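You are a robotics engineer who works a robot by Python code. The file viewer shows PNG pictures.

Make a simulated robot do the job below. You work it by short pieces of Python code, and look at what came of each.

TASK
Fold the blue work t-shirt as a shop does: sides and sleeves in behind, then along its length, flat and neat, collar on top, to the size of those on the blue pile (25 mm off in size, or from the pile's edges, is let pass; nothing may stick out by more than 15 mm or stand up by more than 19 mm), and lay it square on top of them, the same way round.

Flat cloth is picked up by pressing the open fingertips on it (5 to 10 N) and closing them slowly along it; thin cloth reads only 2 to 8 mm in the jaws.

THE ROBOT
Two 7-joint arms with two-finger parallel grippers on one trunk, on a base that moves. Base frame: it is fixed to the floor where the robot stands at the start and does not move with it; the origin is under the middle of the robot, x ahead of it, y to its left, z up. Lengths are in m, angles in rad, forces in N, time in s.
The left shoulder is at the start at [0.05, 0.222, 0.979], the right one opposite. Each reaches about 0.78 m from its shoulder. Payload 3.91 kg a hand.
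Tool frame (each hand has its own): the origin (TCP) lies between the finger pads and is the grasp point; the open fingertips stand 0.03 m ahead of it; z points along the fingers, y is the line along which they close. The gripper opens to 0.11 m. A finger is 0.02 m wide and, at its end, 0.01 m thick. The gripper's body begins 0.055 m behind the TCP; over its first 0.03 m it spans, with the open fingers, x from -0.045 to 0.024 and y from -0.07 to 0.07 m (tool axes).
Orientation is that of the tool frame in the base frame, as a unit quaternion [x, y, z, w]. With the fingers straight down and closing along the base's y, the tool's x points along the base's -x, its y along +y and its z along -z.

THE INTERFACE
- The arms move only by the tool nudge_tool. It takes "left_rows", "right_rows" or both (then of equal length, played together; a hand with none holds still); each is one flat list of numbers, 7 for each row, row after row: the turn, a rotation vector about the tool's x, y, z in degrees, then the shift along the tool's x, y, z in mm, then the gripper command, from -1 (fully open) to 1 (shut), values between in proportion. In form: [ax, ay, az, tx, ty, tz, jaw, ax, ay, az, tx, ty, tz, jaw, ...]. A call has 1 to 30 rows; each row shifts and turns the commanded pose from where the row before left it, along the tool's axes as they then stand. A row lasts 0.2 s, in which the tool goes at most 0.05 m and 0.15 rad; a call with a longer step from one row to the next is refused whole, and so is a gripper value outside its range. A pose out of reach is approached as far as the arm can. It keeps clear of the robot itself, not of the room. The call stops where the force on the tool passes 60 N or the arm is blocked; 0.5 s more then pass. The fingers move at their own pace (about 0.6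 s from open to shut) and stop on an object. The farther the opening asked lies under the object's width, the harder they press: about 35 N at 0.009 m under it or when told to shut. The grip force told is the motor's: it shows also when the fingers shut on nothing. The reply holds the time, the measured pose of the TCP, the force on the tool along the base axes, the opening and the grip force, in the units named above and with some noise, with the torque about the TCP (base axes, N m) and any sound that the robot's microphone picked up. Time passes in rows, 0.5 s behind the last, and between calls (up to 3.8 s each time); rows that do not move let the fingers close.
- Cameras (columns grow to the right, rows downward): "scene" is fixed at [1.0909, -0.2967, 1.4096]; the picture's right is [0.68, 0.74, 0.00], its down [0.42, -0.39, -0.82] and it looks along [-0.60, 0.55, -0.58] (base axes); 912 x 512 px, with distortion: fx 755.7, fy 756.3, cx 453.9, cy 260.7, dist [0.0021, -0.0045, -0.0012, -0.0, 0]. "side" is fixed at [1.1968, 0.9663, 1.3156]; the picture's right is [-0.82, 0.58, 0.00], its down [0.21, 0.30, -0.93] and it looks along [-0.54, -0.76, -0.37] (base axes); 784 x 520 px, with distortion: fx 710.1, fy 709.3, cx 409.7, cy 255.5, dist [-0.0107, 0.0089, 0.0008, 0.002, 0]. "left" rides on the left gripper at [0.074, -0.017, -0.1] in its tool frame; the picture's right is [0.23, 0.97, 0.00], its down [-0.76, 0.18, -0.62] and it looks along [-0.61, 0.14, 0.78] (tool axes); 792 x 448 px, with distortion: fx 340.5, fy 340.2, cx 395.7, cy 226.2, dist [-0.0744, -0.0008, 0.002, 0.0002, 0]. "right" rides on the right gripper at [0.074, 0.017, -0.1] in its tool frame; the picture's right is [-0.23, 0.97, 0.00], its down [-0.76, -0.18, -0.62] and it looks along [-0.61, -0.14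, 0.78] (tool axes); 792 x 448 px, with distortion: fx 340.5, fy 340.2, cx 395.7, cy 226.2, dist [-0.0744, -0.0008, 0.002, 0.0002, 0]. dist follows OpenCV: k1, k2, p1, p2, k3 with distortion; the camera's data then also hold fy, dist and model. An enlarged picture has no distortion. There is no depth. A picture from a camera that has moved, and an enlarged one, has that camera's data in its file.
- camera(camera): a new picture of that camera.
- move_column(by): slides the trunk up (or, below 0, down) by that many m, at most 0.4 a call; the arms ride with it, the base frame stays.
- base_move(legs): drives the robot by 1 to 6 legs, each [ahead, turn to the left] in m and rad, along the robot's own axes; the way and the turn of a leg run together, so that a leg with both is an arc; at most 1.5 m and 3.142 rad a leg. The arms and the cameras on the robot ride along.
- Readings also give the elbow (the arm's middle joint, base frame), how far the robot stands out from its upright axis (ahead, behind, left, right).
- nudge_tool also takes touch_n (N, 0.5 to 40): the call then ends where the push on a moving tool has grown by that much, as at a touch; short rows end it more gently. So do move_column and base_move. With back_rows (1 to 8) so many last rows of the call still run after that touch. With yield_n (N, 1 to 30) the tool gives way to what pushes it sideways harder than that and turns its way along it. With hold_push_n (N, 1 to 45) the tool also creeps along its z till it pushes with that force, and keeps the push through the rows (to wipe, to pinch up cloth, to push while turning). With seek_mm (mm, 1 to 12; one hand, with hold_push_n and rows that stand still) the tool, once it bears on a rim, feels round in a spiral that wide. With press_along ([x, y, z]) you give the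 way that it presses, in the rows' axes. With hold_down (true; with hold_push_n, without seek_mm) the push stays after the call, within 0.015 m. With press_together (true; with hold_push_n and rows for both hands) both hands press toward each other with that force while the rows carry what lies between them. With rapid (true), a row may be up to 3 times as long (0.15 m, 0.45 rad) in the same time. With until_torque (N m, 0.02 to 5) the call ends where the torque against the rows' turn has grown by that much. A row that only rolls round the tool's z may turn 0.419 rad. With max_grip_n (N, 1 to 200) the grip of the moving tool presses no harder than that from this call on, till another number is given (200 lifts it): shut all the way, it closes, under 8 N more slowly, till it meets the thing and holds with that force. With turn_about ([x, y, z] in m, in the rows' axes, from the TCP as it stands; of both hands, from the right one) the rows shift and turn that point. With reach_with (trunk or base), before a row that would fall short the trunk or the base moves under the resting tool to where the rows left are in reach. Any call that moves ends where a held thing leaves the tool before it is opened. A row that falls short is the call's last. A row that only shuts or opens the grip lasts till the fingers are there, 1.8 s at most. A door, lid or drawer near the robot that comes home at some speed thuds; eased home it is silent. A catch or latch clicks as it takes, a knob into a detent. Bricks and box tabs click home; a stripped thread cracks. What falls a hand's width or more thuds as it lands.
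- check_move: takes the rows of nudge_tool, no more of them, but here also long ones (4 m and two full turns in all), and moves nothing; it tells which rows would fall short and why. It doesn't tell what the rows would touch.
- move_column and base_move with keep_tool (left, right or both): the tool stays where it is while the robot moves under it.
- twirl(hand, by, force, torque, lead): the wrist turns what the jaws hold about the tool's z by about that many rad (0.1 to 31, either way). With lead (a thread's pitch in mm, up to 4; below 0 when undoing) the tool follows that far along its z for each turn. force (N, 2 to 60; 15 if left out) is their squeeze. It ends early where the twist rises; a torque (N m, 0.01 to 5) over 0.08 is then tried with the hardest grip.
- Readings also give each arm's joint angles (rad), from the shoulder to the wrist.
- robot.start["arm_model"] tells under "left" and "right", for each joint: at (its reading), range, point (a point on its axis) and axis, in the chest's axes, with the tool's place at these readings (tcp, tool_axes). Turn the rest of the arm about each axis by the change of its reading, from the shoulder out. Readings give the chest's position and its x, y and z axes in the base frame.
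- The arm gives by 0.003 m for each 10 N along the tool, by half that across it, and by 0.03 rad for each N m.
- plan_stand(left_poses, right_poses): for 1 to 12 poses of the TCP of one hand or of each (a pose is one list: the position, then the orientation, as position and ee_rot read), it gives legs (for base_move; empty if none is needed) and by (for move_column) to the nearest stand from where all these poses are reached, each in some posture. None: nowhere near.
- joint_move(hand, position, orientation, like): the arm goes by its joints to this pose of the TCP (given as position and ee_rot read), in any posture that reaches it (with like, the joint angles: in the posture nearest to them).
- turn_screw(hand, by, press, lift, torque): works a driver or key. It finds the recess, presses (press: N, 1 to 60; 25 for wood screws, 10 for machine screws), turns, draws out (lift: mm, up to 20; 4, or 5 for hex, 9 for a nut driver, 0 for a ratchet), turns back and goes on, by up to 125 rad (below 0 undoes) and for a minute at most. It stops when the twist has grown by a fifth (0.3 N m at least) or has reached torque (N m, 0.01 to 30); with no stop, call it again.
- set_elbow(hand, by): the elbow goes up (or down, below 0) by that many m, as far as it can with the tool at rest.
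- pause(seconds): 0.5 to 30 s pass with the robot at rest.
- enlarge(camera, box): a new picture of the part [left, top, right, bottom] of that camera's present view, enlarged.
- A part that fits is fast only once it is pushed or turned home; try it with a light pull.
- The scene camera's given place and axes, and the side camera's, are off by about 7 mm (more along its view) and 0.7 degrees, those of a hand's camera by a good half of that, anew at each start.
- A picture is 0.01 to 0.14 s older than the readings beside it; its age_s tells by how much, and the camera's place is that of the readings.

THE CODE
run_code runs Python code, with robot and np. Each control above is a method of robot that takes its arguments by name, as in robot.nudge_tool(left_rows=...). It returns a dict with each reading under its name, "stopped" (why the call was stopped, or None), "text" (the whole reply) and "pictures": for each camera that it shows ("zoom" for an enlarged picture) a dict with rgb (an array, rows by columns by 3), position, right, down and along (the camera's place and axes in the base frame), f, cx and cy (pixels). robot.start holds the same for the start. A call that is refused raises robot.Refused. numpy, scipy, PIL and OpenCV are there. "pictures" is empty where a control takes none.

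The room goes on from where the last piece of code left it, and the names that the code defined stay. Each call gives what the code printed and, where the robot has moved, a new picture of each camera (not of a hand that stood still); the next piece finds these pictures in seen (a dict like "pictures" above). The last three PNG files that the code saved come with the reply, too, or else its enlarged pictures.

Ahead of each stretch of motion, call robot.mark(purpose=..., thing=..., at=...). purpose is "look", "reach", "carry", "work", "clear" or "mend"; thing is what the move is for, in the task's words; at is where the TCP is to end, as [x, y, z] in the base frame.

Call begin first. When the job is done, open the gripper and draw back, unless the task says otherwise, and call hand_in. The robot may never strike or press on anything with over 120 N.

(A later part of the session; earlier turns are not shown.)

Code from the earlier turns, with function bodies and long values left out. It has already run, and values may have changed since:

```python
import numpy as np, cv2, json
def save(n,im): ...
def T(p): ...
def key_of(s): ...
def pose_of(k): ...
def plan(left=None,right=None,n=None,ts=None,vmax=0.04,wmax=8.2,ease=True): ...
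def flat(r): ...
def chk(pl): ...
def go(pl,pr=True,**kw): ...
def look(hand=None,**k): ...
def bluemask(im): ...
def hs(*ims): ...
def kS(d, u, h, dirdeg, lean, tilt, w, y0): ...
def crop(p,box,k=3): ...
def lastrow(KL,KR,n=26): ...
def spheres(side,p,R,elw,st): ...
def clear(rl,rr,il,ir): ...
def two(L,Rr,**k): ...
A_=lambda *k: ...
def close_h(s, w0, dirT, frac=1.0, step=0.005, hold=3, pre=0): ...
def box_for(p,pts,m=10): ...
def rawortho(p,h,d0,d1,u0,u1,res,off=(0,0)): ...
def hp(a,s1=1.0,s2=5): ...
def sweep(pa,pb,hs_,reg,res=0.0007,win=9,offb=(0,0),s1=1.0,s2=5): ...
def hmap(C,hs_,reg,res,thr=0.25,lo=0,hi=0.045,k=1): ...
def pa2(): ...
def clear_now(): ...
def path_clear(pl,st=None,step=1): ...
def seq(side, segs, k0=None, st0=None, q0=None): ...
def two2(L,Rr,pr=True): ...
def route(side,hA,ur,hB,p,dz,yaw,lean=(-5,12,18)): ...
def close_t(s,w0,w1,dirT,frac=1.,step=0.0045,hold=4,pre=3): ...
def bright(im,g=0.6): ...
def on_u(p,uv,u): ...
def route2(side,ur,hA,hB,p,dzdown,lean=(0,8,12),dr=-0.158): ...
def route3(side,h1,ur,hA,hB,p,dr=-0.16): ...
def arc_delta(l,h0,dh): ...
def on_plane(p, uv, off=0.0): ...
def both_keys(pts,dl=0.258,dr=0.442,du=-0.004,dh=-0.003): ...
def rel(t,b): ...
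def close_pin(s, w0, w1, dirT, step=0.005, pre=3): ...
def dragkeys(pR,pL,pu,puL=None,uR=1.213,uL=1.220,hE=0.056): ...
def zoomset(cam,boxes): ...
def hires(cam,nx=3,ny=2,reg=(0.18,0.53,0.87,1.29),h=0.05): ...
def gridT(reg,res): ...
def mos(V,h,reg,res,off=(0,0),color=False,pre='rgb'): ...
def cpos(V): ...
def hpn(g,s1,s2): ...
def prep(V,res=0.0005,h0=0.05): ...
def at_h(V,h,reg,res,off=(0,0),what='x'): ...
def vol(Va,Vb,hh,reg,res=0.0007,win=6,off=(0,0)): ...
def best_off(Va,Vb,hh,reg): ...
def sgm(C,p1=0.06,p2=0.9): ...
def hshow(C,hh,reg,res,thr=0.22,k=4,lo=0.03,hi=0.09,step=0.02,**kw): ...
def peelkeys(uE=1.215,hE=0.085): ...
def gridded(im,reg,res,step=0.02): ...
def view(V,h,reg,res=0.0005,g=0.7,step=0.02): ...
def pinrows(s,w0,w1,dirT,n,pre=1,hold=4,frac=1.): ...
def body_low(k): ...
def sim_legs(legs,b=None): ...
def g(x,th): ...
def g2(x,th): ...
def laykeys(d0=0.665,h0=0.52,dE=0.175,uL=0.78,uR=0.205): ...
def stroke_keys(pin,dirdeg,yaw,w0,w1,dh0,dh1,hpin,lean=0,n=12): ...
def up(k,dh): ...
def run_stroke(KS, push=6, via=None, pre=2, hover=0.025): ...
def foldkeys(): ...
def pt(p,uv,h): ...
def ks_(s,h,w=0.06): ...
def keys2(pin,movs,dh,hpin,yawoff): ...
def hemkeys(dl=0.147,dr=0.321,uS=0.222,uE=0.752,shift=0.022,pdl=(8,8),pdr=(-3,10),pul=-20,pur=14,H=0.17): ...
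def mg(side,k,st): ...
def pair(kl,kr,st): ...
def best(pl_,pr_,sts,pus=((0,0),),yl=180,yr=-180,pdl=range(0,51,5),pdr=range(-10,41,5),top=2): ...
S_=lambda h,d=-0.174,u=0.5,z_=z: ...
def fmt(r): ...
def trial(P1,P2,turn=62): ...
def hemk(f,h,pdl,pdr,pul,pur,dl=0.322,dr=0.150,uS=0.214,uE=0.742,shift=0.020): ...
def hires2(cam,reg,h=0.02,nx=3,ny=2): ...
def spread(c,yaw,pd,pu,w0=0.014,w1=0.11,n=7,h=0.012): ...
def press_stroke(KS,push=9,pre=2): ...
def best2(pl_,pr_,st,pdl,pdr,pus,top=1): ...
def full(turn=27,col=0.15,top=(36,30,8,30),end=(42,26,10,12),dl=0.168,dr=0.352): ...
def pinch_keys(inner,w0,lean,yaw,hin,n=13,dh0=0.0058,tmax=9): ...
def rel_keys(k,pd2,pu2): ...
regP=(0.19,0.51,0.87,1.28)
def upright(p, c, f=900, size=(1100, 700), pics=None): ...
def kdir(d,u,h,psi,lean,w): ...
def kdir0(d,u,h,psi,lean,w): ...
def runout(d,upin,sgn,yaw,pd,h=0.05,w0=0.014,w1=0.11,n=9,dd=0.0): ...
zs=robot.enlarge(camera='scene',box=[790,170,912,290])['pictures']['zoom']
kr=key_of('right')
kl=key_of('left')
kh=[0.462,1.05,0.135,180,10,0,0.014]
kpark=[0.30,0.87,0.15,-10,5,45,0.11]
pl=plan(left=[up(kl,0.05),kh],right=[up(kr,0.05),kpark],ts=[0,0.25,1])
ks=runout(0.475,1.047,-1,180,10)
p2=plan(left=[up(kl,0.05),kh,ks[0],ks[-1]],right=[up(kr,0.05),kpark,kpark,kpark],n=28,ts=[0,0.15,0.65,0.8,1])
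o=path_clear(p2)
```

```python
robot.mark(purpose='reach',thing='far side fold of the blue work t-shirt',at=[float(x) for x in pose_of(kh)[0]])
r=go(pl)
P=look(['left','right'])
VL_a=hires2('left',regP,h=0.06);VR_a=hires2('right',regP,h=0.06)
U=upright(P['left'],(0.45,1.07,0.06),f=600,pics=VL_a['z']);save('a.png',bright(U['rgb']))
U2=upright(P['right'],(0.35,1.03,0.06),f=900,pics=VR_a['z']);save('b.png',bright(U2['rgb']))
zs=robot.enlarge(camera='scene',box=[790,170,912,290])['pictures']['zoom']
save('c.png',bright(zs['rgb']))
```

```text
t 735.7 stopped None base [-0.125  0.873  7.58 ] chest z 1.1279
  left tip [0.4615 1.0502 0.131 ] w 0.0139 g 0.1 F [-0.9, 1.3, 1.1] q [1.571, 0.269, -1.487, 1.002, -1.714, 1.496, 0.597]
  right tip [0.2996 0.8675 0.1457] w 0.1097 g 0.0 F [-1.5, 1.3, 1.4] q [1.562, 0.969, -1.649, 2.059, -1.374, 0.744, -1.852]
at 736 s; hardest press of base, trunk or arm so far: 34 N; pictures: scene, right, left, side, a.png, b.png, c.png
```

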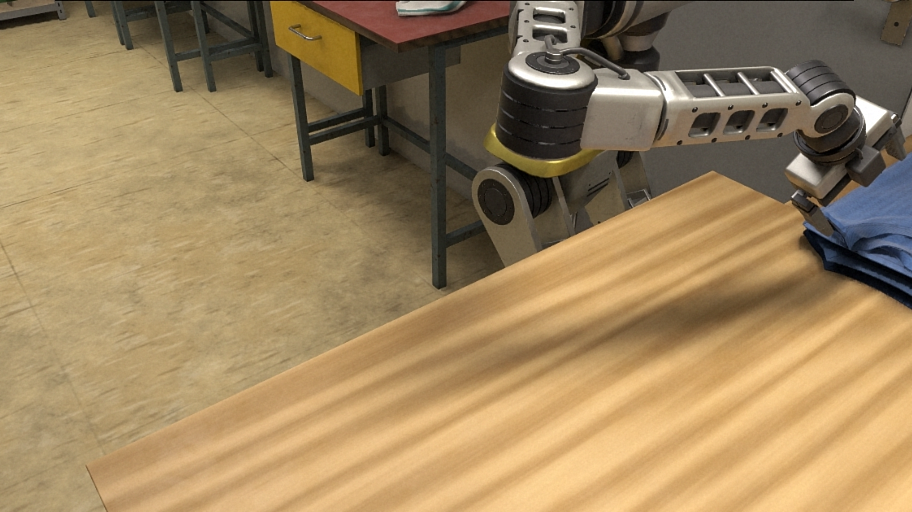

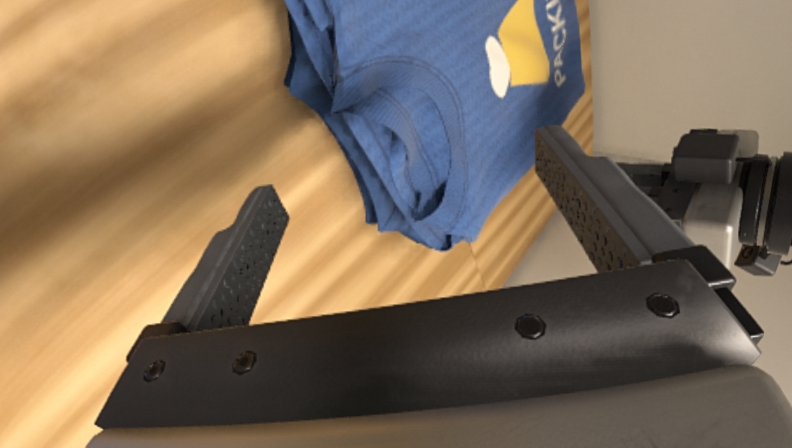

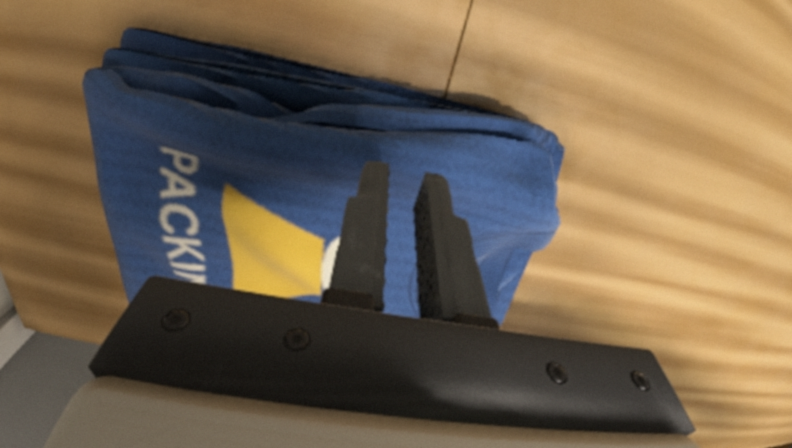

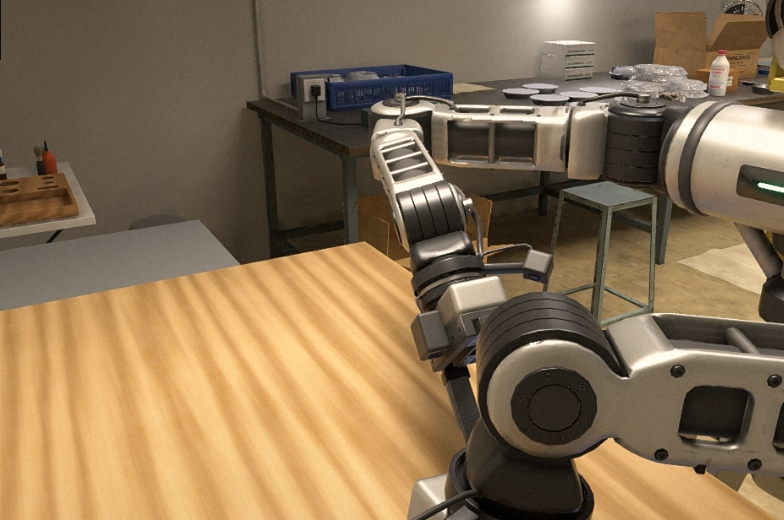

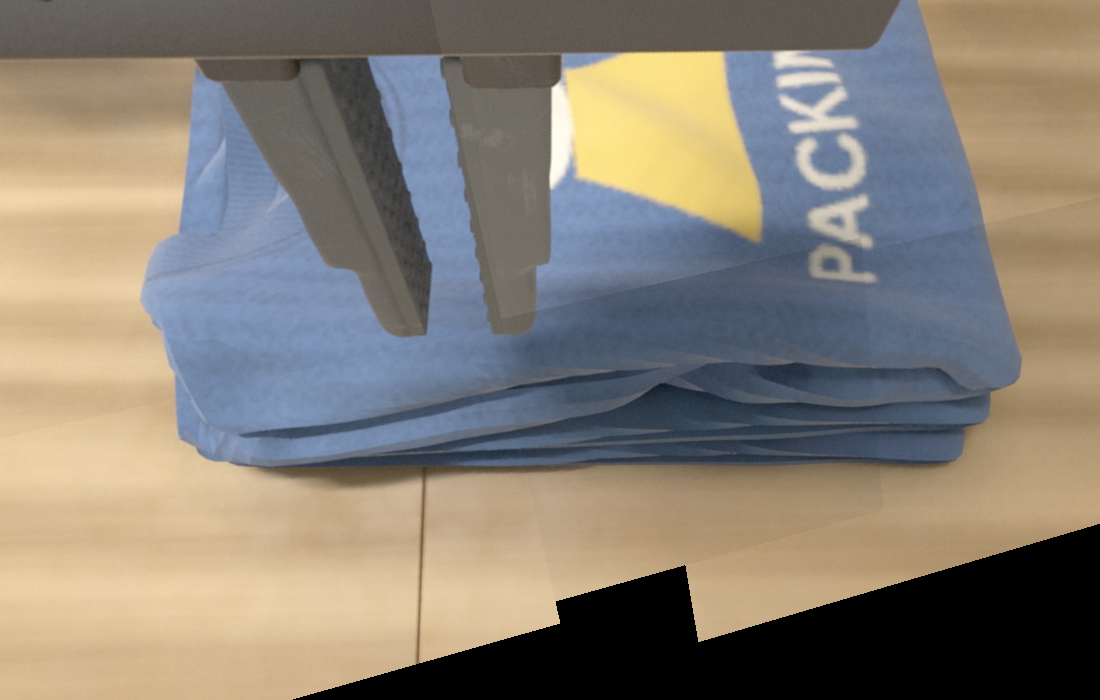

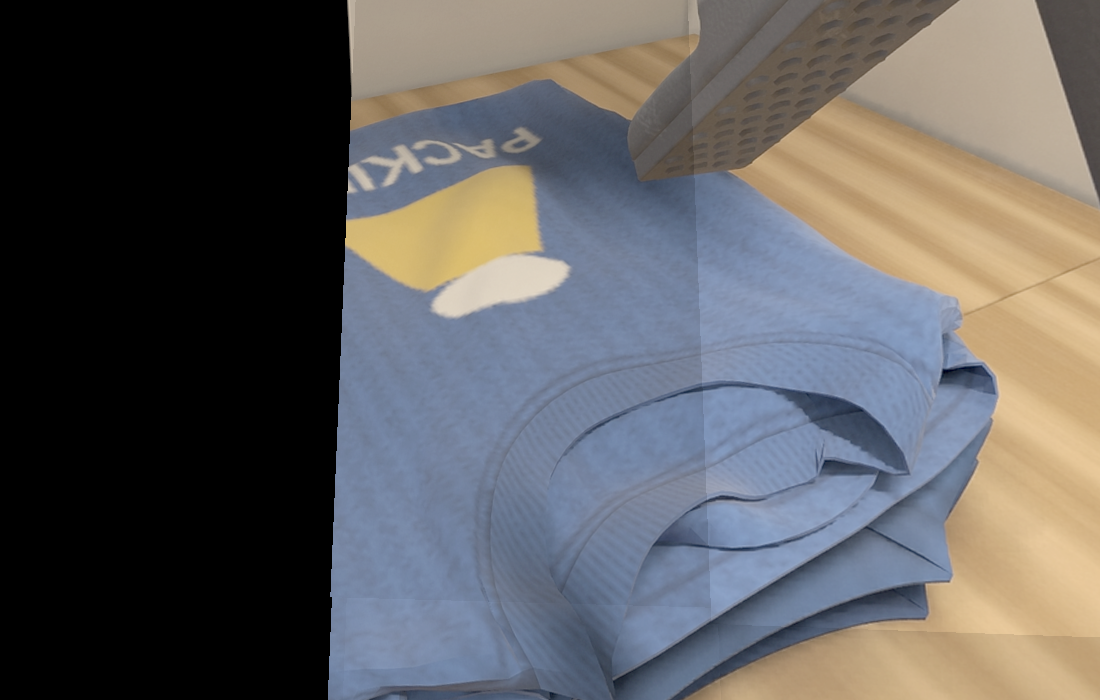

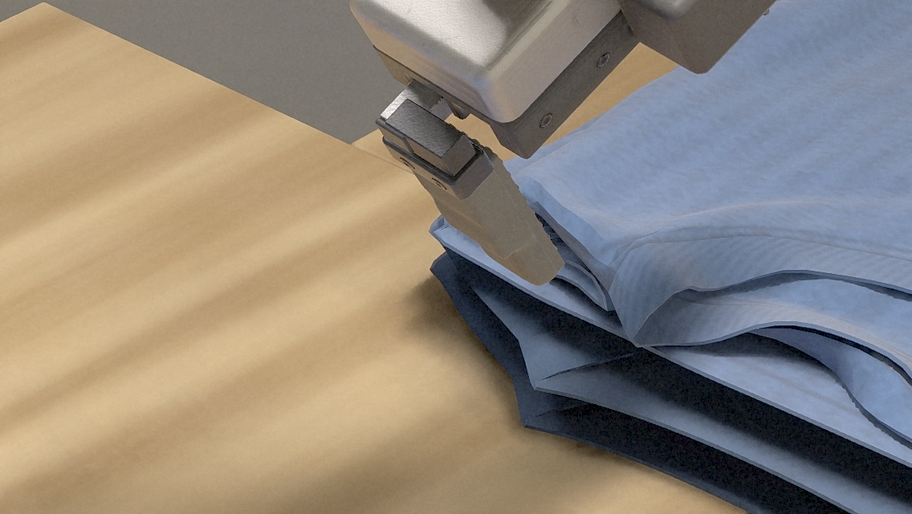

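```python
print(T(np.array(P['left']['position'])))
reg=(0.38,0.52,0.88,1.28)
save('a.png',np.vstack([gridded(bright(mos(VL_a,h,reg,0.0004).astype(np.uint8)),reg,0.0004) for h in (0.04,0.07)]))
hh=np.arange(0.036,0.1,0.0015);reg=(0.25,0.5,0.89,1.26)
prep(VL_a,h0=0.065);prep(VR_a,h0=0.065);off,sc=best_off(VL_a,VR_a,hh[::2],reg);print(off,sc)
C=vol(VL_a,VR_a,hh,reg,off=off);im,Hm,S=hshow(C,hh,reg,0.0007);save('b.png',im)
```

```text
[0.51096243 1.06836581 0.2723    ]
[-0.00354375  0.00387354] [6 7 6 5 5 5 5 5 5 5 5 5 5 5 5 4 4]
at 736 s; hardest press of base, trunk or arm so far: 34 N; pictures: a.png, b.png
```

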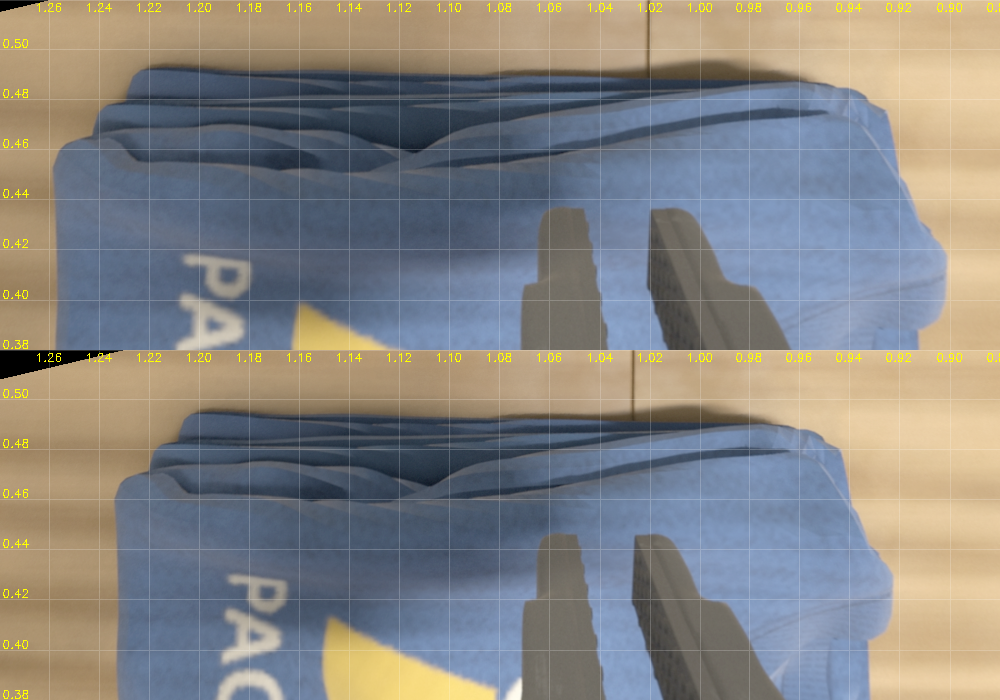

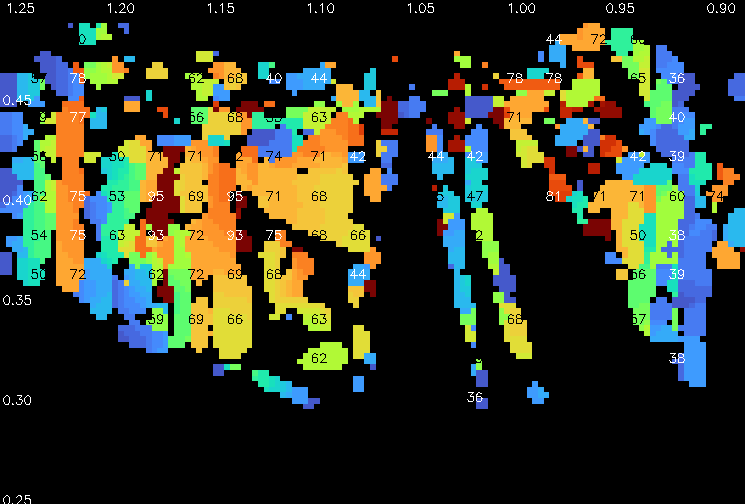

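```python
def runline(pin,to,yaw0,lean,h=0.051,w0=0.014,w1=0.11,n=9):
    v=np.array(to,float)-np.array(pin,float);v/=np.linalg.norm(v)
    a=np.degrees(np.arctan2(v[1],v[0]))%180   # line direction, 0..180 from +d toward +u
    out=[]
    for w in np.linspace(w0,w1,n+1):
        c=np.array(pin)+v*(w+0.01)/2
        out.append(kS(c[0],c[1],h,a,lean,0,w,yaw0+a-90))
    return out
def land_stroke(s,ks,via,push=9,dshift=(0,0),hv=0.09,ts=None):
    k0=list(ks[0]);kh_=list(k0);kh_[0]-=dshift[0];kh_[1]-=dshift[1];kh_[2]=hv
    pl=plan(**{s:list(via)+[kh_]},ts=ts);t=robot.check_move(**{s+'_rows':flat(pl['rows'][s])})['text'];assert 'every row' in t,t
    o=path_clear(pl);assert isinstance(o,str) or o[-1][0]>0.025,o
    r=go(pl,pr=False)
    if r['stopped']: print(r['stopped']);return r
    return press_stroke({s:ks},push=push)
ks=runline((0.462,1.047),(0.474,0.927),180,10);print(np.round(ks[0],3),np.round(ks[-1],3))
robot.mark(purpose='work',thing='far side fold of the blue work t-shirt',at=[float(x) for x in pose_of(ks[-1])[0]])
r=land_stroke('left',ks,[],push=10,dshift=(0.012,0),hv=0.095)
P=look(['left','right'])
V=hires2('left',regP,h=0.06)
U=upright(P['left'],(0.46,1.02,0.055),f=480,pics=V['z']);save('a.png',bright(U['rgb']))
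z=robot.enlarge(camera='right',box=[260,0,620,280])['pictures']['zoom']
U2=upright(P['right'],(0.38,0.98,0.06),f=1100,pics=[z]);save('b.png',bright(U2['rgb']))
```

```text
[  0.463   1.035   0.051 185.711   9.95    0.995   0.014] [  0.468   0.987   0.051 185.711   9.95    0.995   0.11 ]
t 740.7 stopped None base [-0.125  0.873  7.58 ] chest z 1.1279
  left tip [0.4675 0.9921 0.0475] w 0.11 g 0.0 F [-1.6, 6.0, 8.2] q [1.442, 0.065, -1.555, 0.822, -1.803, 1.372, 0.747]
  right tip [0.2992 0.8677 0.146 ] w 0.1097 g 0.1 F [-1.2, 1.0, 0.8] q [1.562, 0.969, -1.649, 2.058, -1.374, 0.744, -1.852]
at 741 s; hardest press of base, trunk or arm so far: 34 N; pictures: scene, left, side, a.png, b.png
```

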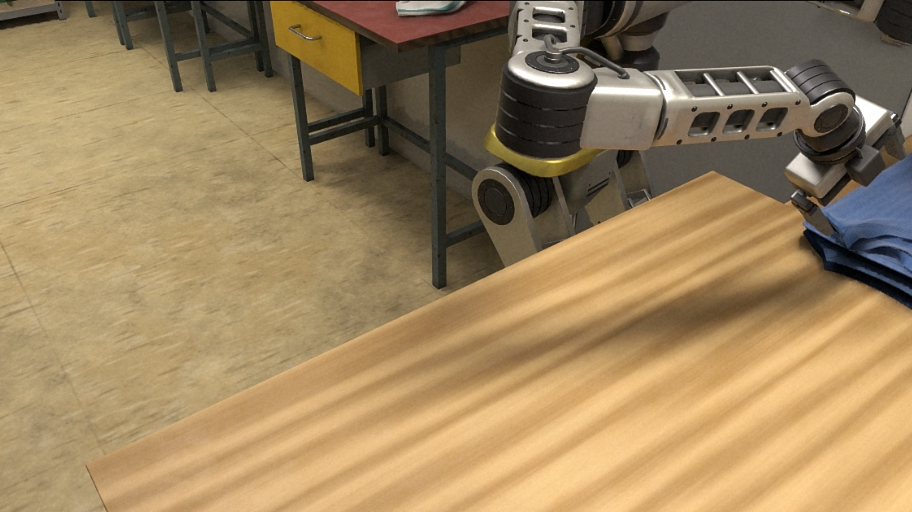

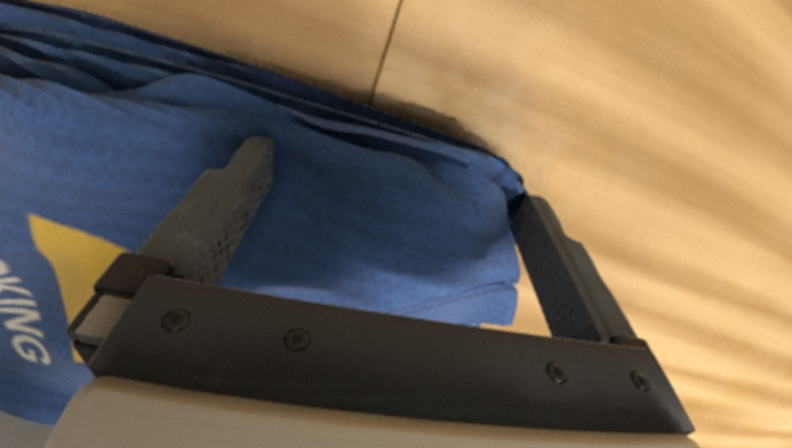

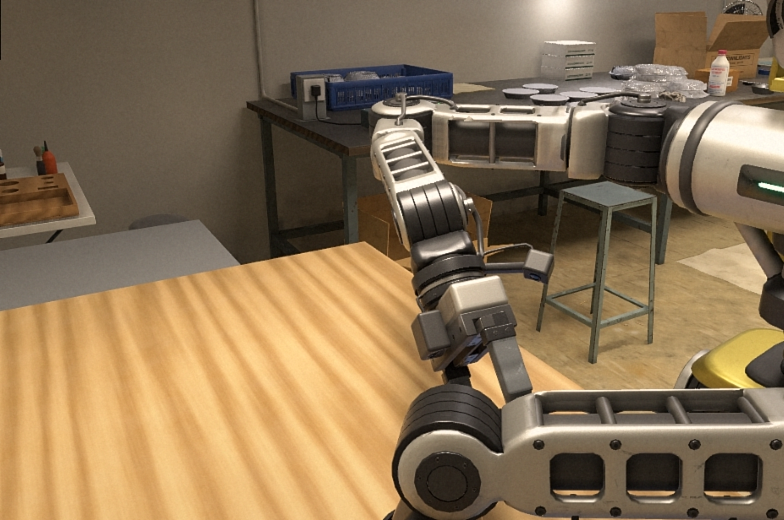

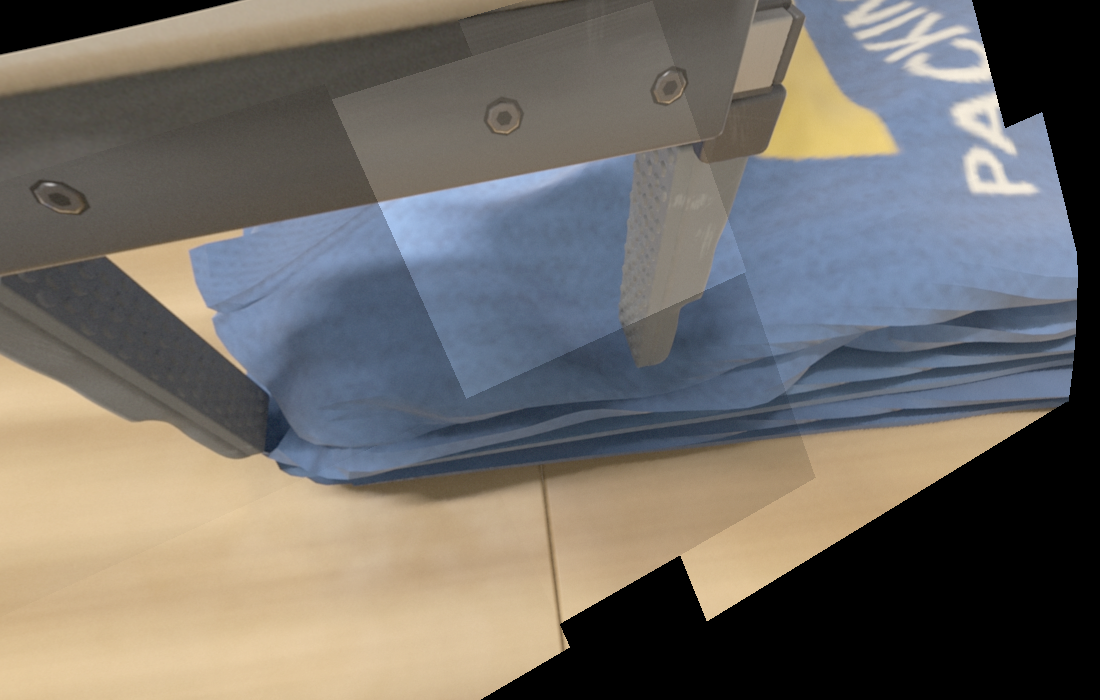

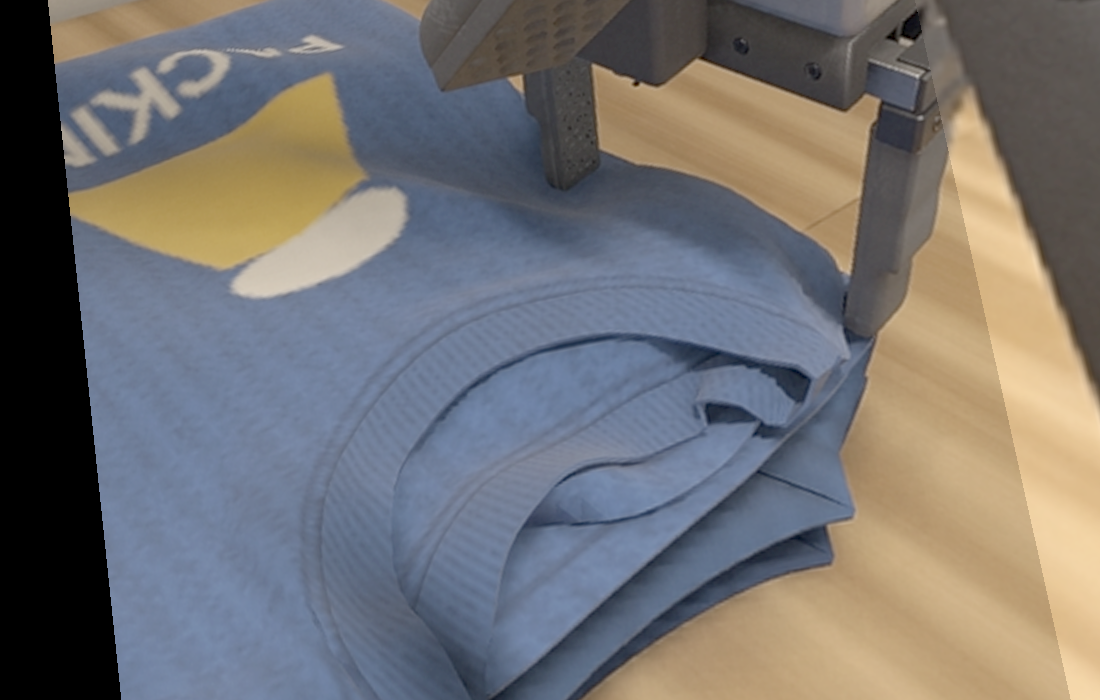

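```python
k0=key_of('left')
ks=runline((0.463,1.04),(0.457,1.16),180,10);print(np.round(ks[0],3),np.round(ks[-1],3))
robot.mark(purpose='work',thing='far side fold of the blue work t-shirt',at=[float(x) for x in pose_of(ks[-1])[0]])
kh_=list(ks[0]);kh_[0]-=0.008;kh_[2]=0.10
pl=plan(left=[up(k0,0.045),kh_],n=8,ts=[0,0.45,1]);r=go(pl)
V1a=hires2('left',regP,h=0.06);P=look(['left','right'])
U=upright(P['left'],(0.46,1.04,0.055),f=560,pics=V1a['z']);save('a.png',bright(U['rgb']))
z=robot.enlarge(camera='right',box=[260,0,620,280])['pictures']['zoom']
U2=upright(P['right'],(0.38,0.98,0.06),f=1100,pics=[z]);save('b.png',bright(U2['rgb']))
r=press_stroke({'left':ks},push=10)
V=hires2('left',regP,h=0.06);P=look(['left'])
U=upright(P['left'],(0.46,1.10,0.055),f=480,pics=V['z']);save('c.png',bright(U['rgb']))
```

```text
[  0.462   1.052   0.051 182.862   9.988   0.499   0.014] [  0.46    1.1     0.051 182.862   9.988   0.499   0.11 ]
t 742.7 stopped None base [-0.125  0.873  7.58 ] chest z 1.1279
  left tip [0.4543 1.0491 0.0947] w 0.0136 g 0.1 F [-0.4, 1.2, 0.8] q [1.506, 0.295, -1.503, 1.056, -1.742, 1.438, 0.679]
  right tip [0.2997 0.8676 0.1458] w 0.1097 g 0.0 F [-1.4, 0.6, 0.7] q [1.562, 0.969, -1.649, 2.058, -1.374, 0.744, -1.854]
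t 746.6 stopped None base [-0.125  0.873  7.58 ] chest z 1.1279
  left tip [0.4609 1.0948 0.0496] w 0.1094 g 0.1 F [-1.0, -4.1, 9.0] q [1.431, 0.361, -1.525, 1.012, -1.773, 1.339, 0.583]
  right tip [0.2993 0.8672 0.1463] w 0.1097 g 0.1 F [-1.3, 0.4, 0.7] q [1.564, 0.967, -1.649, 2.058, -1.374, 0.744, -1.852]
at 747 s; hardest press of base, trunk or arm so far: 34 N; pictures: scene, left, side, a.png, b.png, c.png
```

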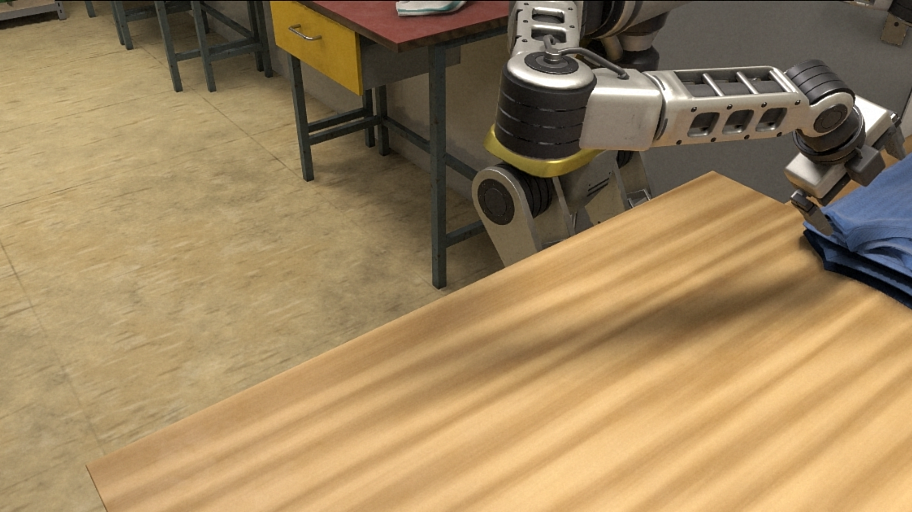

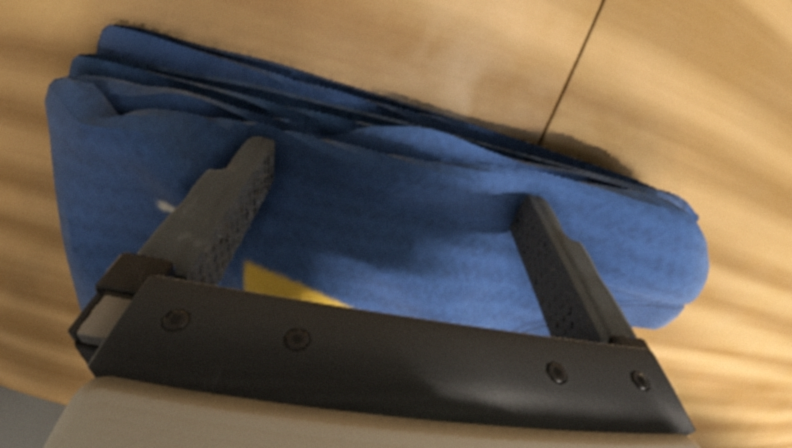

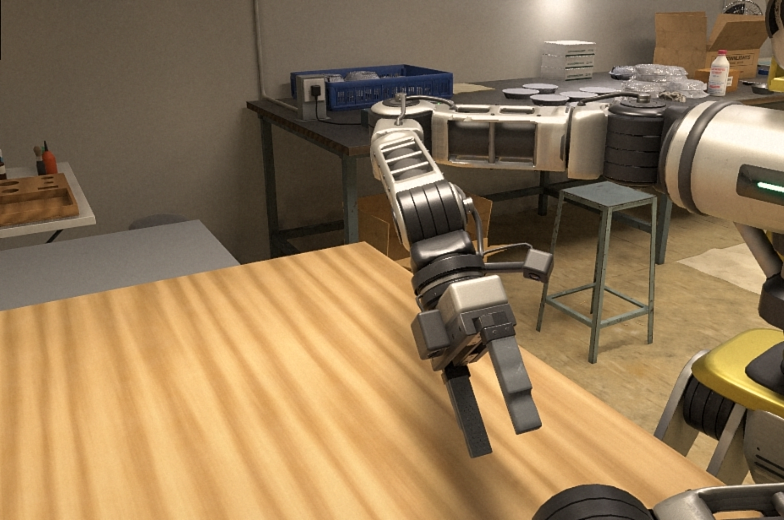

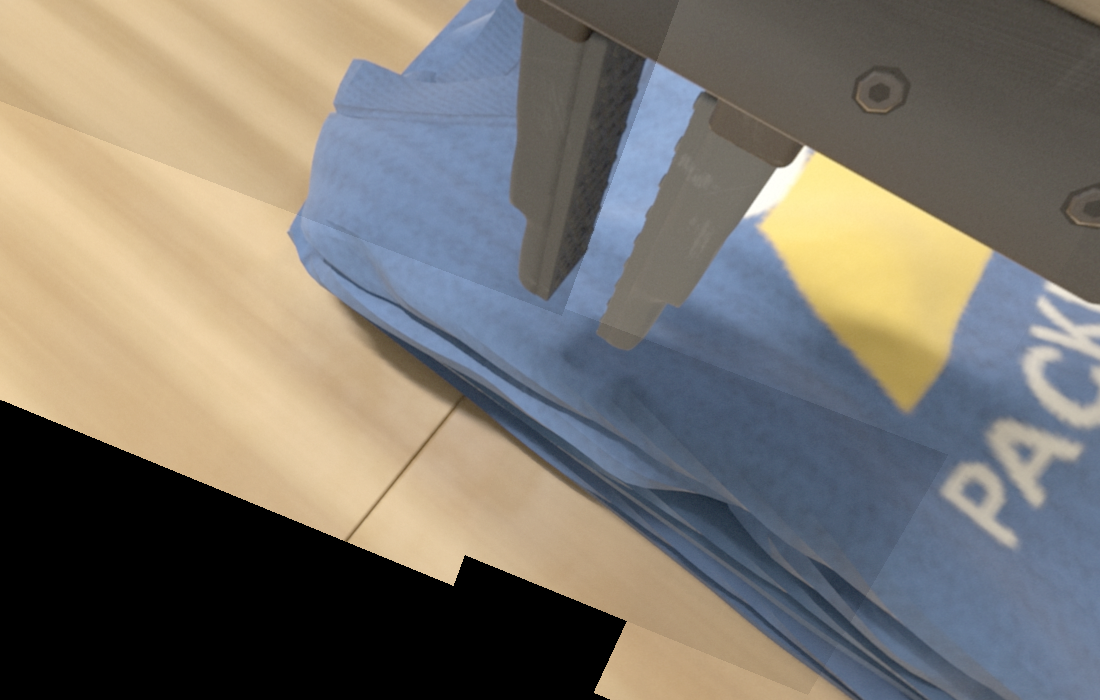

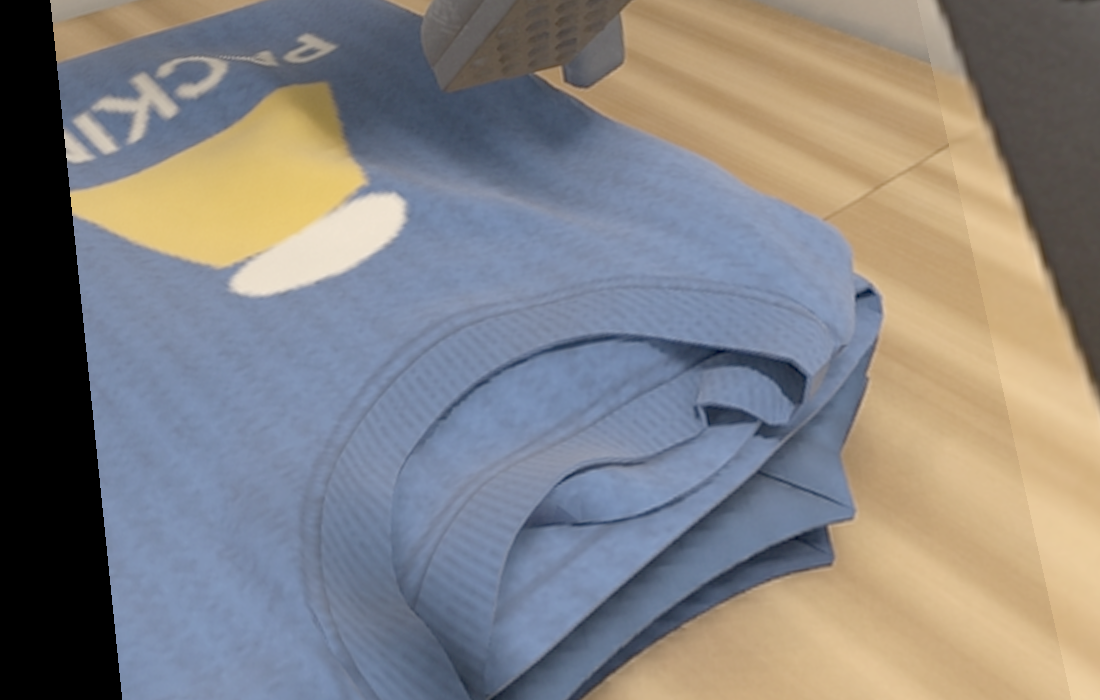

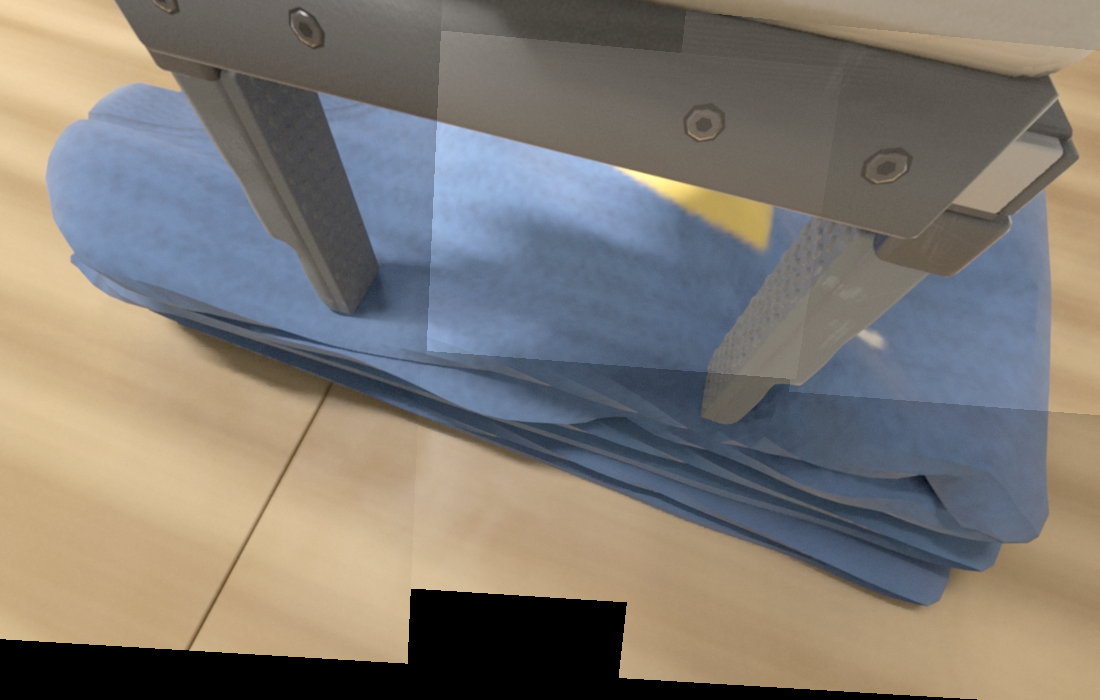

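```python
k0=key_of('left')
ks=runline((0.459,1.128),(0.461,1.248),180,10)
robot.mark(purpose='work',thing='far side fold of the blue work t-shirt',at=[float(x) for x in pose_of(ks[-1])[0]])
kh_=list(ks[0]);kh_[0]-=0.006;kh_[2]=0.10
pl=plan(left=[up(k0,0.045),kh_],n=8,ts=[0,0.45,1]);r=go(pl)
V2a=hires2('left',regP,h=0.06)
r=press_stroke({'left':ks},push=10)
V=hires2('left',regP,h=0.06);P=look(['left'])
U=upright(P['left'],(0.46,1.18,0.055),f=480,pics=V['z']);save('c.png',bright(U['rgb']))
hh=np.arange(0.036,0.1,0.0015);reg=(0.3,0.5,0.89,1.26)
prep(V1a,h0=0.065);prep(V2a,h0=0.065);off,sc=best_off(V1a,V2a,hh[::2],reg);print(off,sc)
C=vol(V1a,V2a,hh,reg,off=off);im,Hm,S=hshow(C,hh,reg,0.0007);save('b.png',im)
```

```text
t 748.9 stopped None base [-0.125  0.873  7.58 ] chest z 1.1279
  left tip [0.4521 1.1442 0.0944] w 0.0139 g 0.1 F [-0.7, 1.8, 0.2] q [1.503, 0.478, -1.492, 1.065, -1.719, 1.433, 0.443]
  right tip [0.2998 0.8676 0.1459] w 0.1097 g 0.0 F [-1.7, -0.1, 0.8] q [1.564, 0.967, -1.649, 2.058, -1.374, 0.744, -1.852]
t 752.9 stopped None base [-0.125  0.873  7.58 ] chest z 1.1279
  left tip [0.4615 1.1842 0.0484] w 0.11 g 0.4 F [-2.1, -1.9, 8.5] q [1.419, 0.494, -1.491, 0.93, -1.719, 1.323, 0.293]
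  right tip [0.2994 0.8673 0.1462] w 0.1097 g 0.0 F [-1.4, 0.0, 0.5] q [1.564, 0.967, -1.649, 2.058, -1.374, 0.744, -1.852]
[0.00075    0.00000173] [ 6  6  6  7  8  9 10 10 10  9  7  5  5  4  4  4  4]
at 753 s; hardest press of base, trunk or arm so far: 34 N; pictures: scene, left, side, c.png, b.png
```

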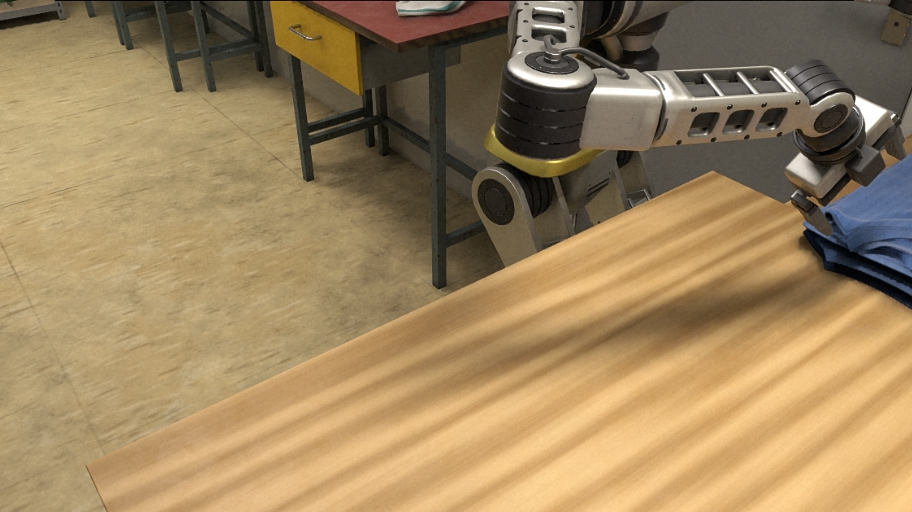

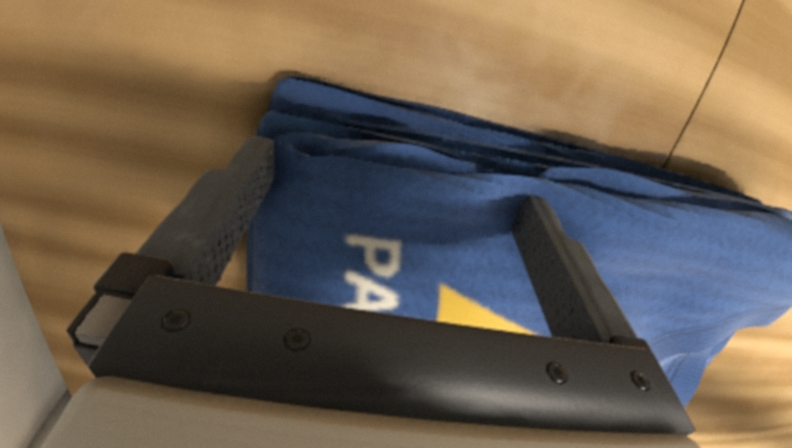

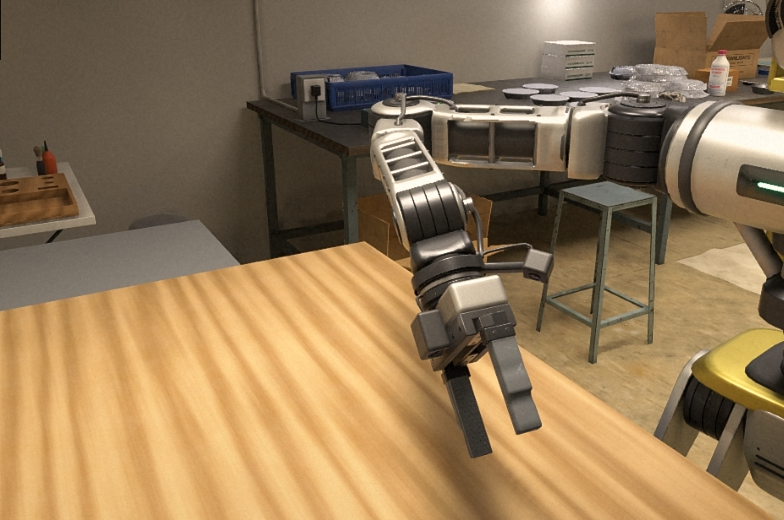

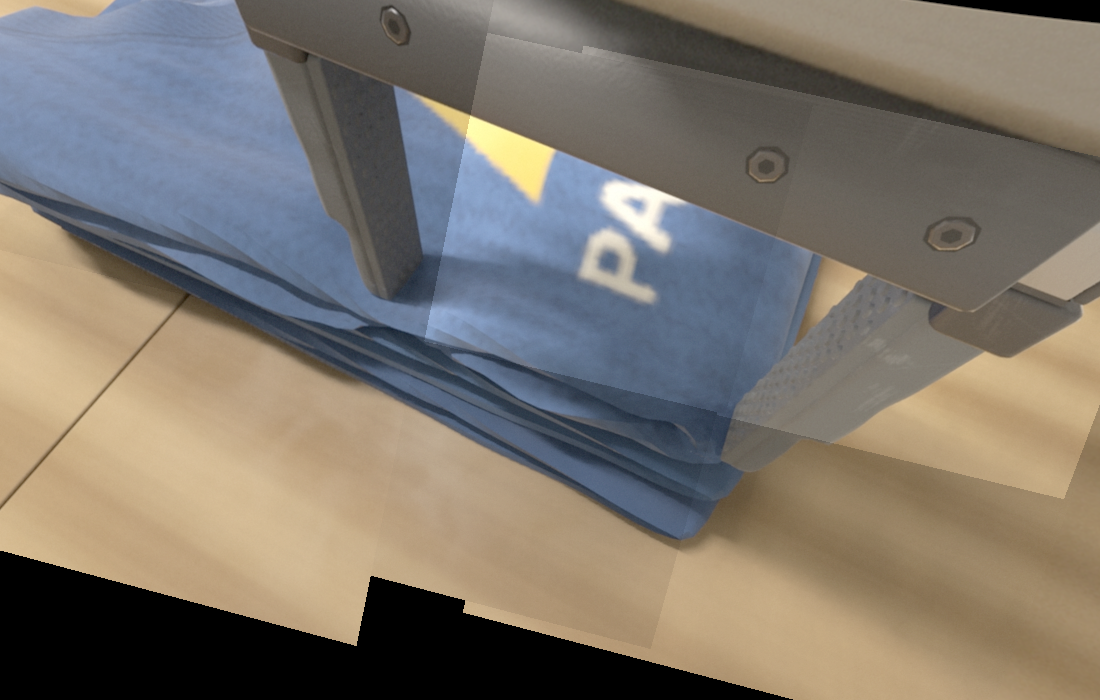

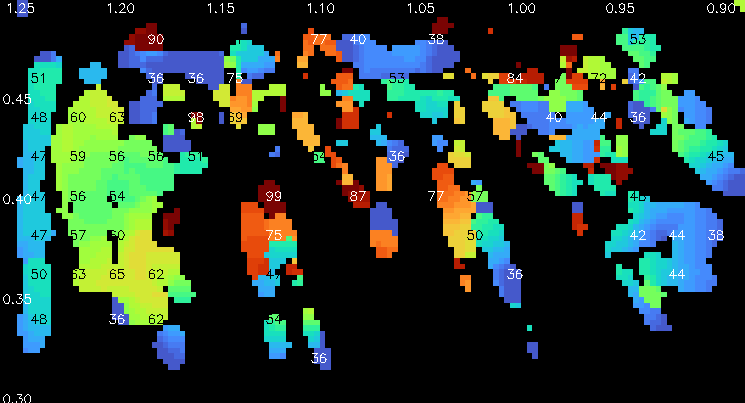

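```python
k0=key_of('left')
kv1=[0.43,1.16,0.175,180,8,0,0.11];kv2=[0.345,1.15,0.175,180,4,0,0.11]
robot.mark(purpose='reach',thing='near side fold of the blue work t-shirt',at=[float(x) for x in pose_of([0.237,1.12,0.1,180,0,0,0.014])[0]])
pl=plan(left=[up(k0,0.05),kv1],ts=[0,0.45,1],n=8);chk(pl);r=go(pl,pr=False)
V3=hires2('left',regP,h=0.06);P=look(['right'])
z=robot.enlarge(camera='right',box=[260,0,620,280])['pictures']['zoom']
U2=upright(P['right'],(0.38,0.98,0.06),f=1100,pics=[z]);save('c.png',bright(U2['rgb']))
pl=plan(left=[kv2],n=5);print(path_clear(pl)[-1]);r=go(pl)
V4=hires2('left',regP,h=0.06)
hh=np.arange(0.036,0.1,0.0015);reg=(0.2,0.5,0.89,1.27)
prep(V3,h0=0.06);prep(V4,h0=0.06);off,sc=best_off(V3,V4,hh[::2],reg);print(off,sc)
C=vol(V3,V4,hh,reg,off=off);im,Hm,S=hshow(C,hh,reg,0.0007);save('b.png',im)
reg=(0.19,0.52,0.87,1.28)
save('a.png',gridded(bright(mos(V3,0.058,reg,0.0004).astype(np.uint8)),reg,0.0004))
```

```text
check 8 every row is in reach
(0.223, 'body-body')
t 756.5 stopped None base [-0.125  0.873  7.58 ] chest z 1.1279
  left tip [0.3449 1.1504 0.1753] w 0.11 g 0.0 F [-0.3, 1.3, -1.3] q [1.62, 0.742, -1.421, 1.552, -1.58, 1.707, 0.675]
  right tip [0.2998 0.8677 0.1459] w 0.1097 g 0.1 F [-1.3, 0.8, 0.3] q [1.564, 0.967, -1.649, 2.058, -1.374, 0.744, -1.852]
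[ 0.00009349 -0.00074415] [  5   5   5   5   7  11  19  39  82 105  66  26  13   9   8   6   5]
at 756 s; hardest press of base, trunk or arm so far: 34 N; pictures: scene, left, side, c.png, b.png, a.png
```

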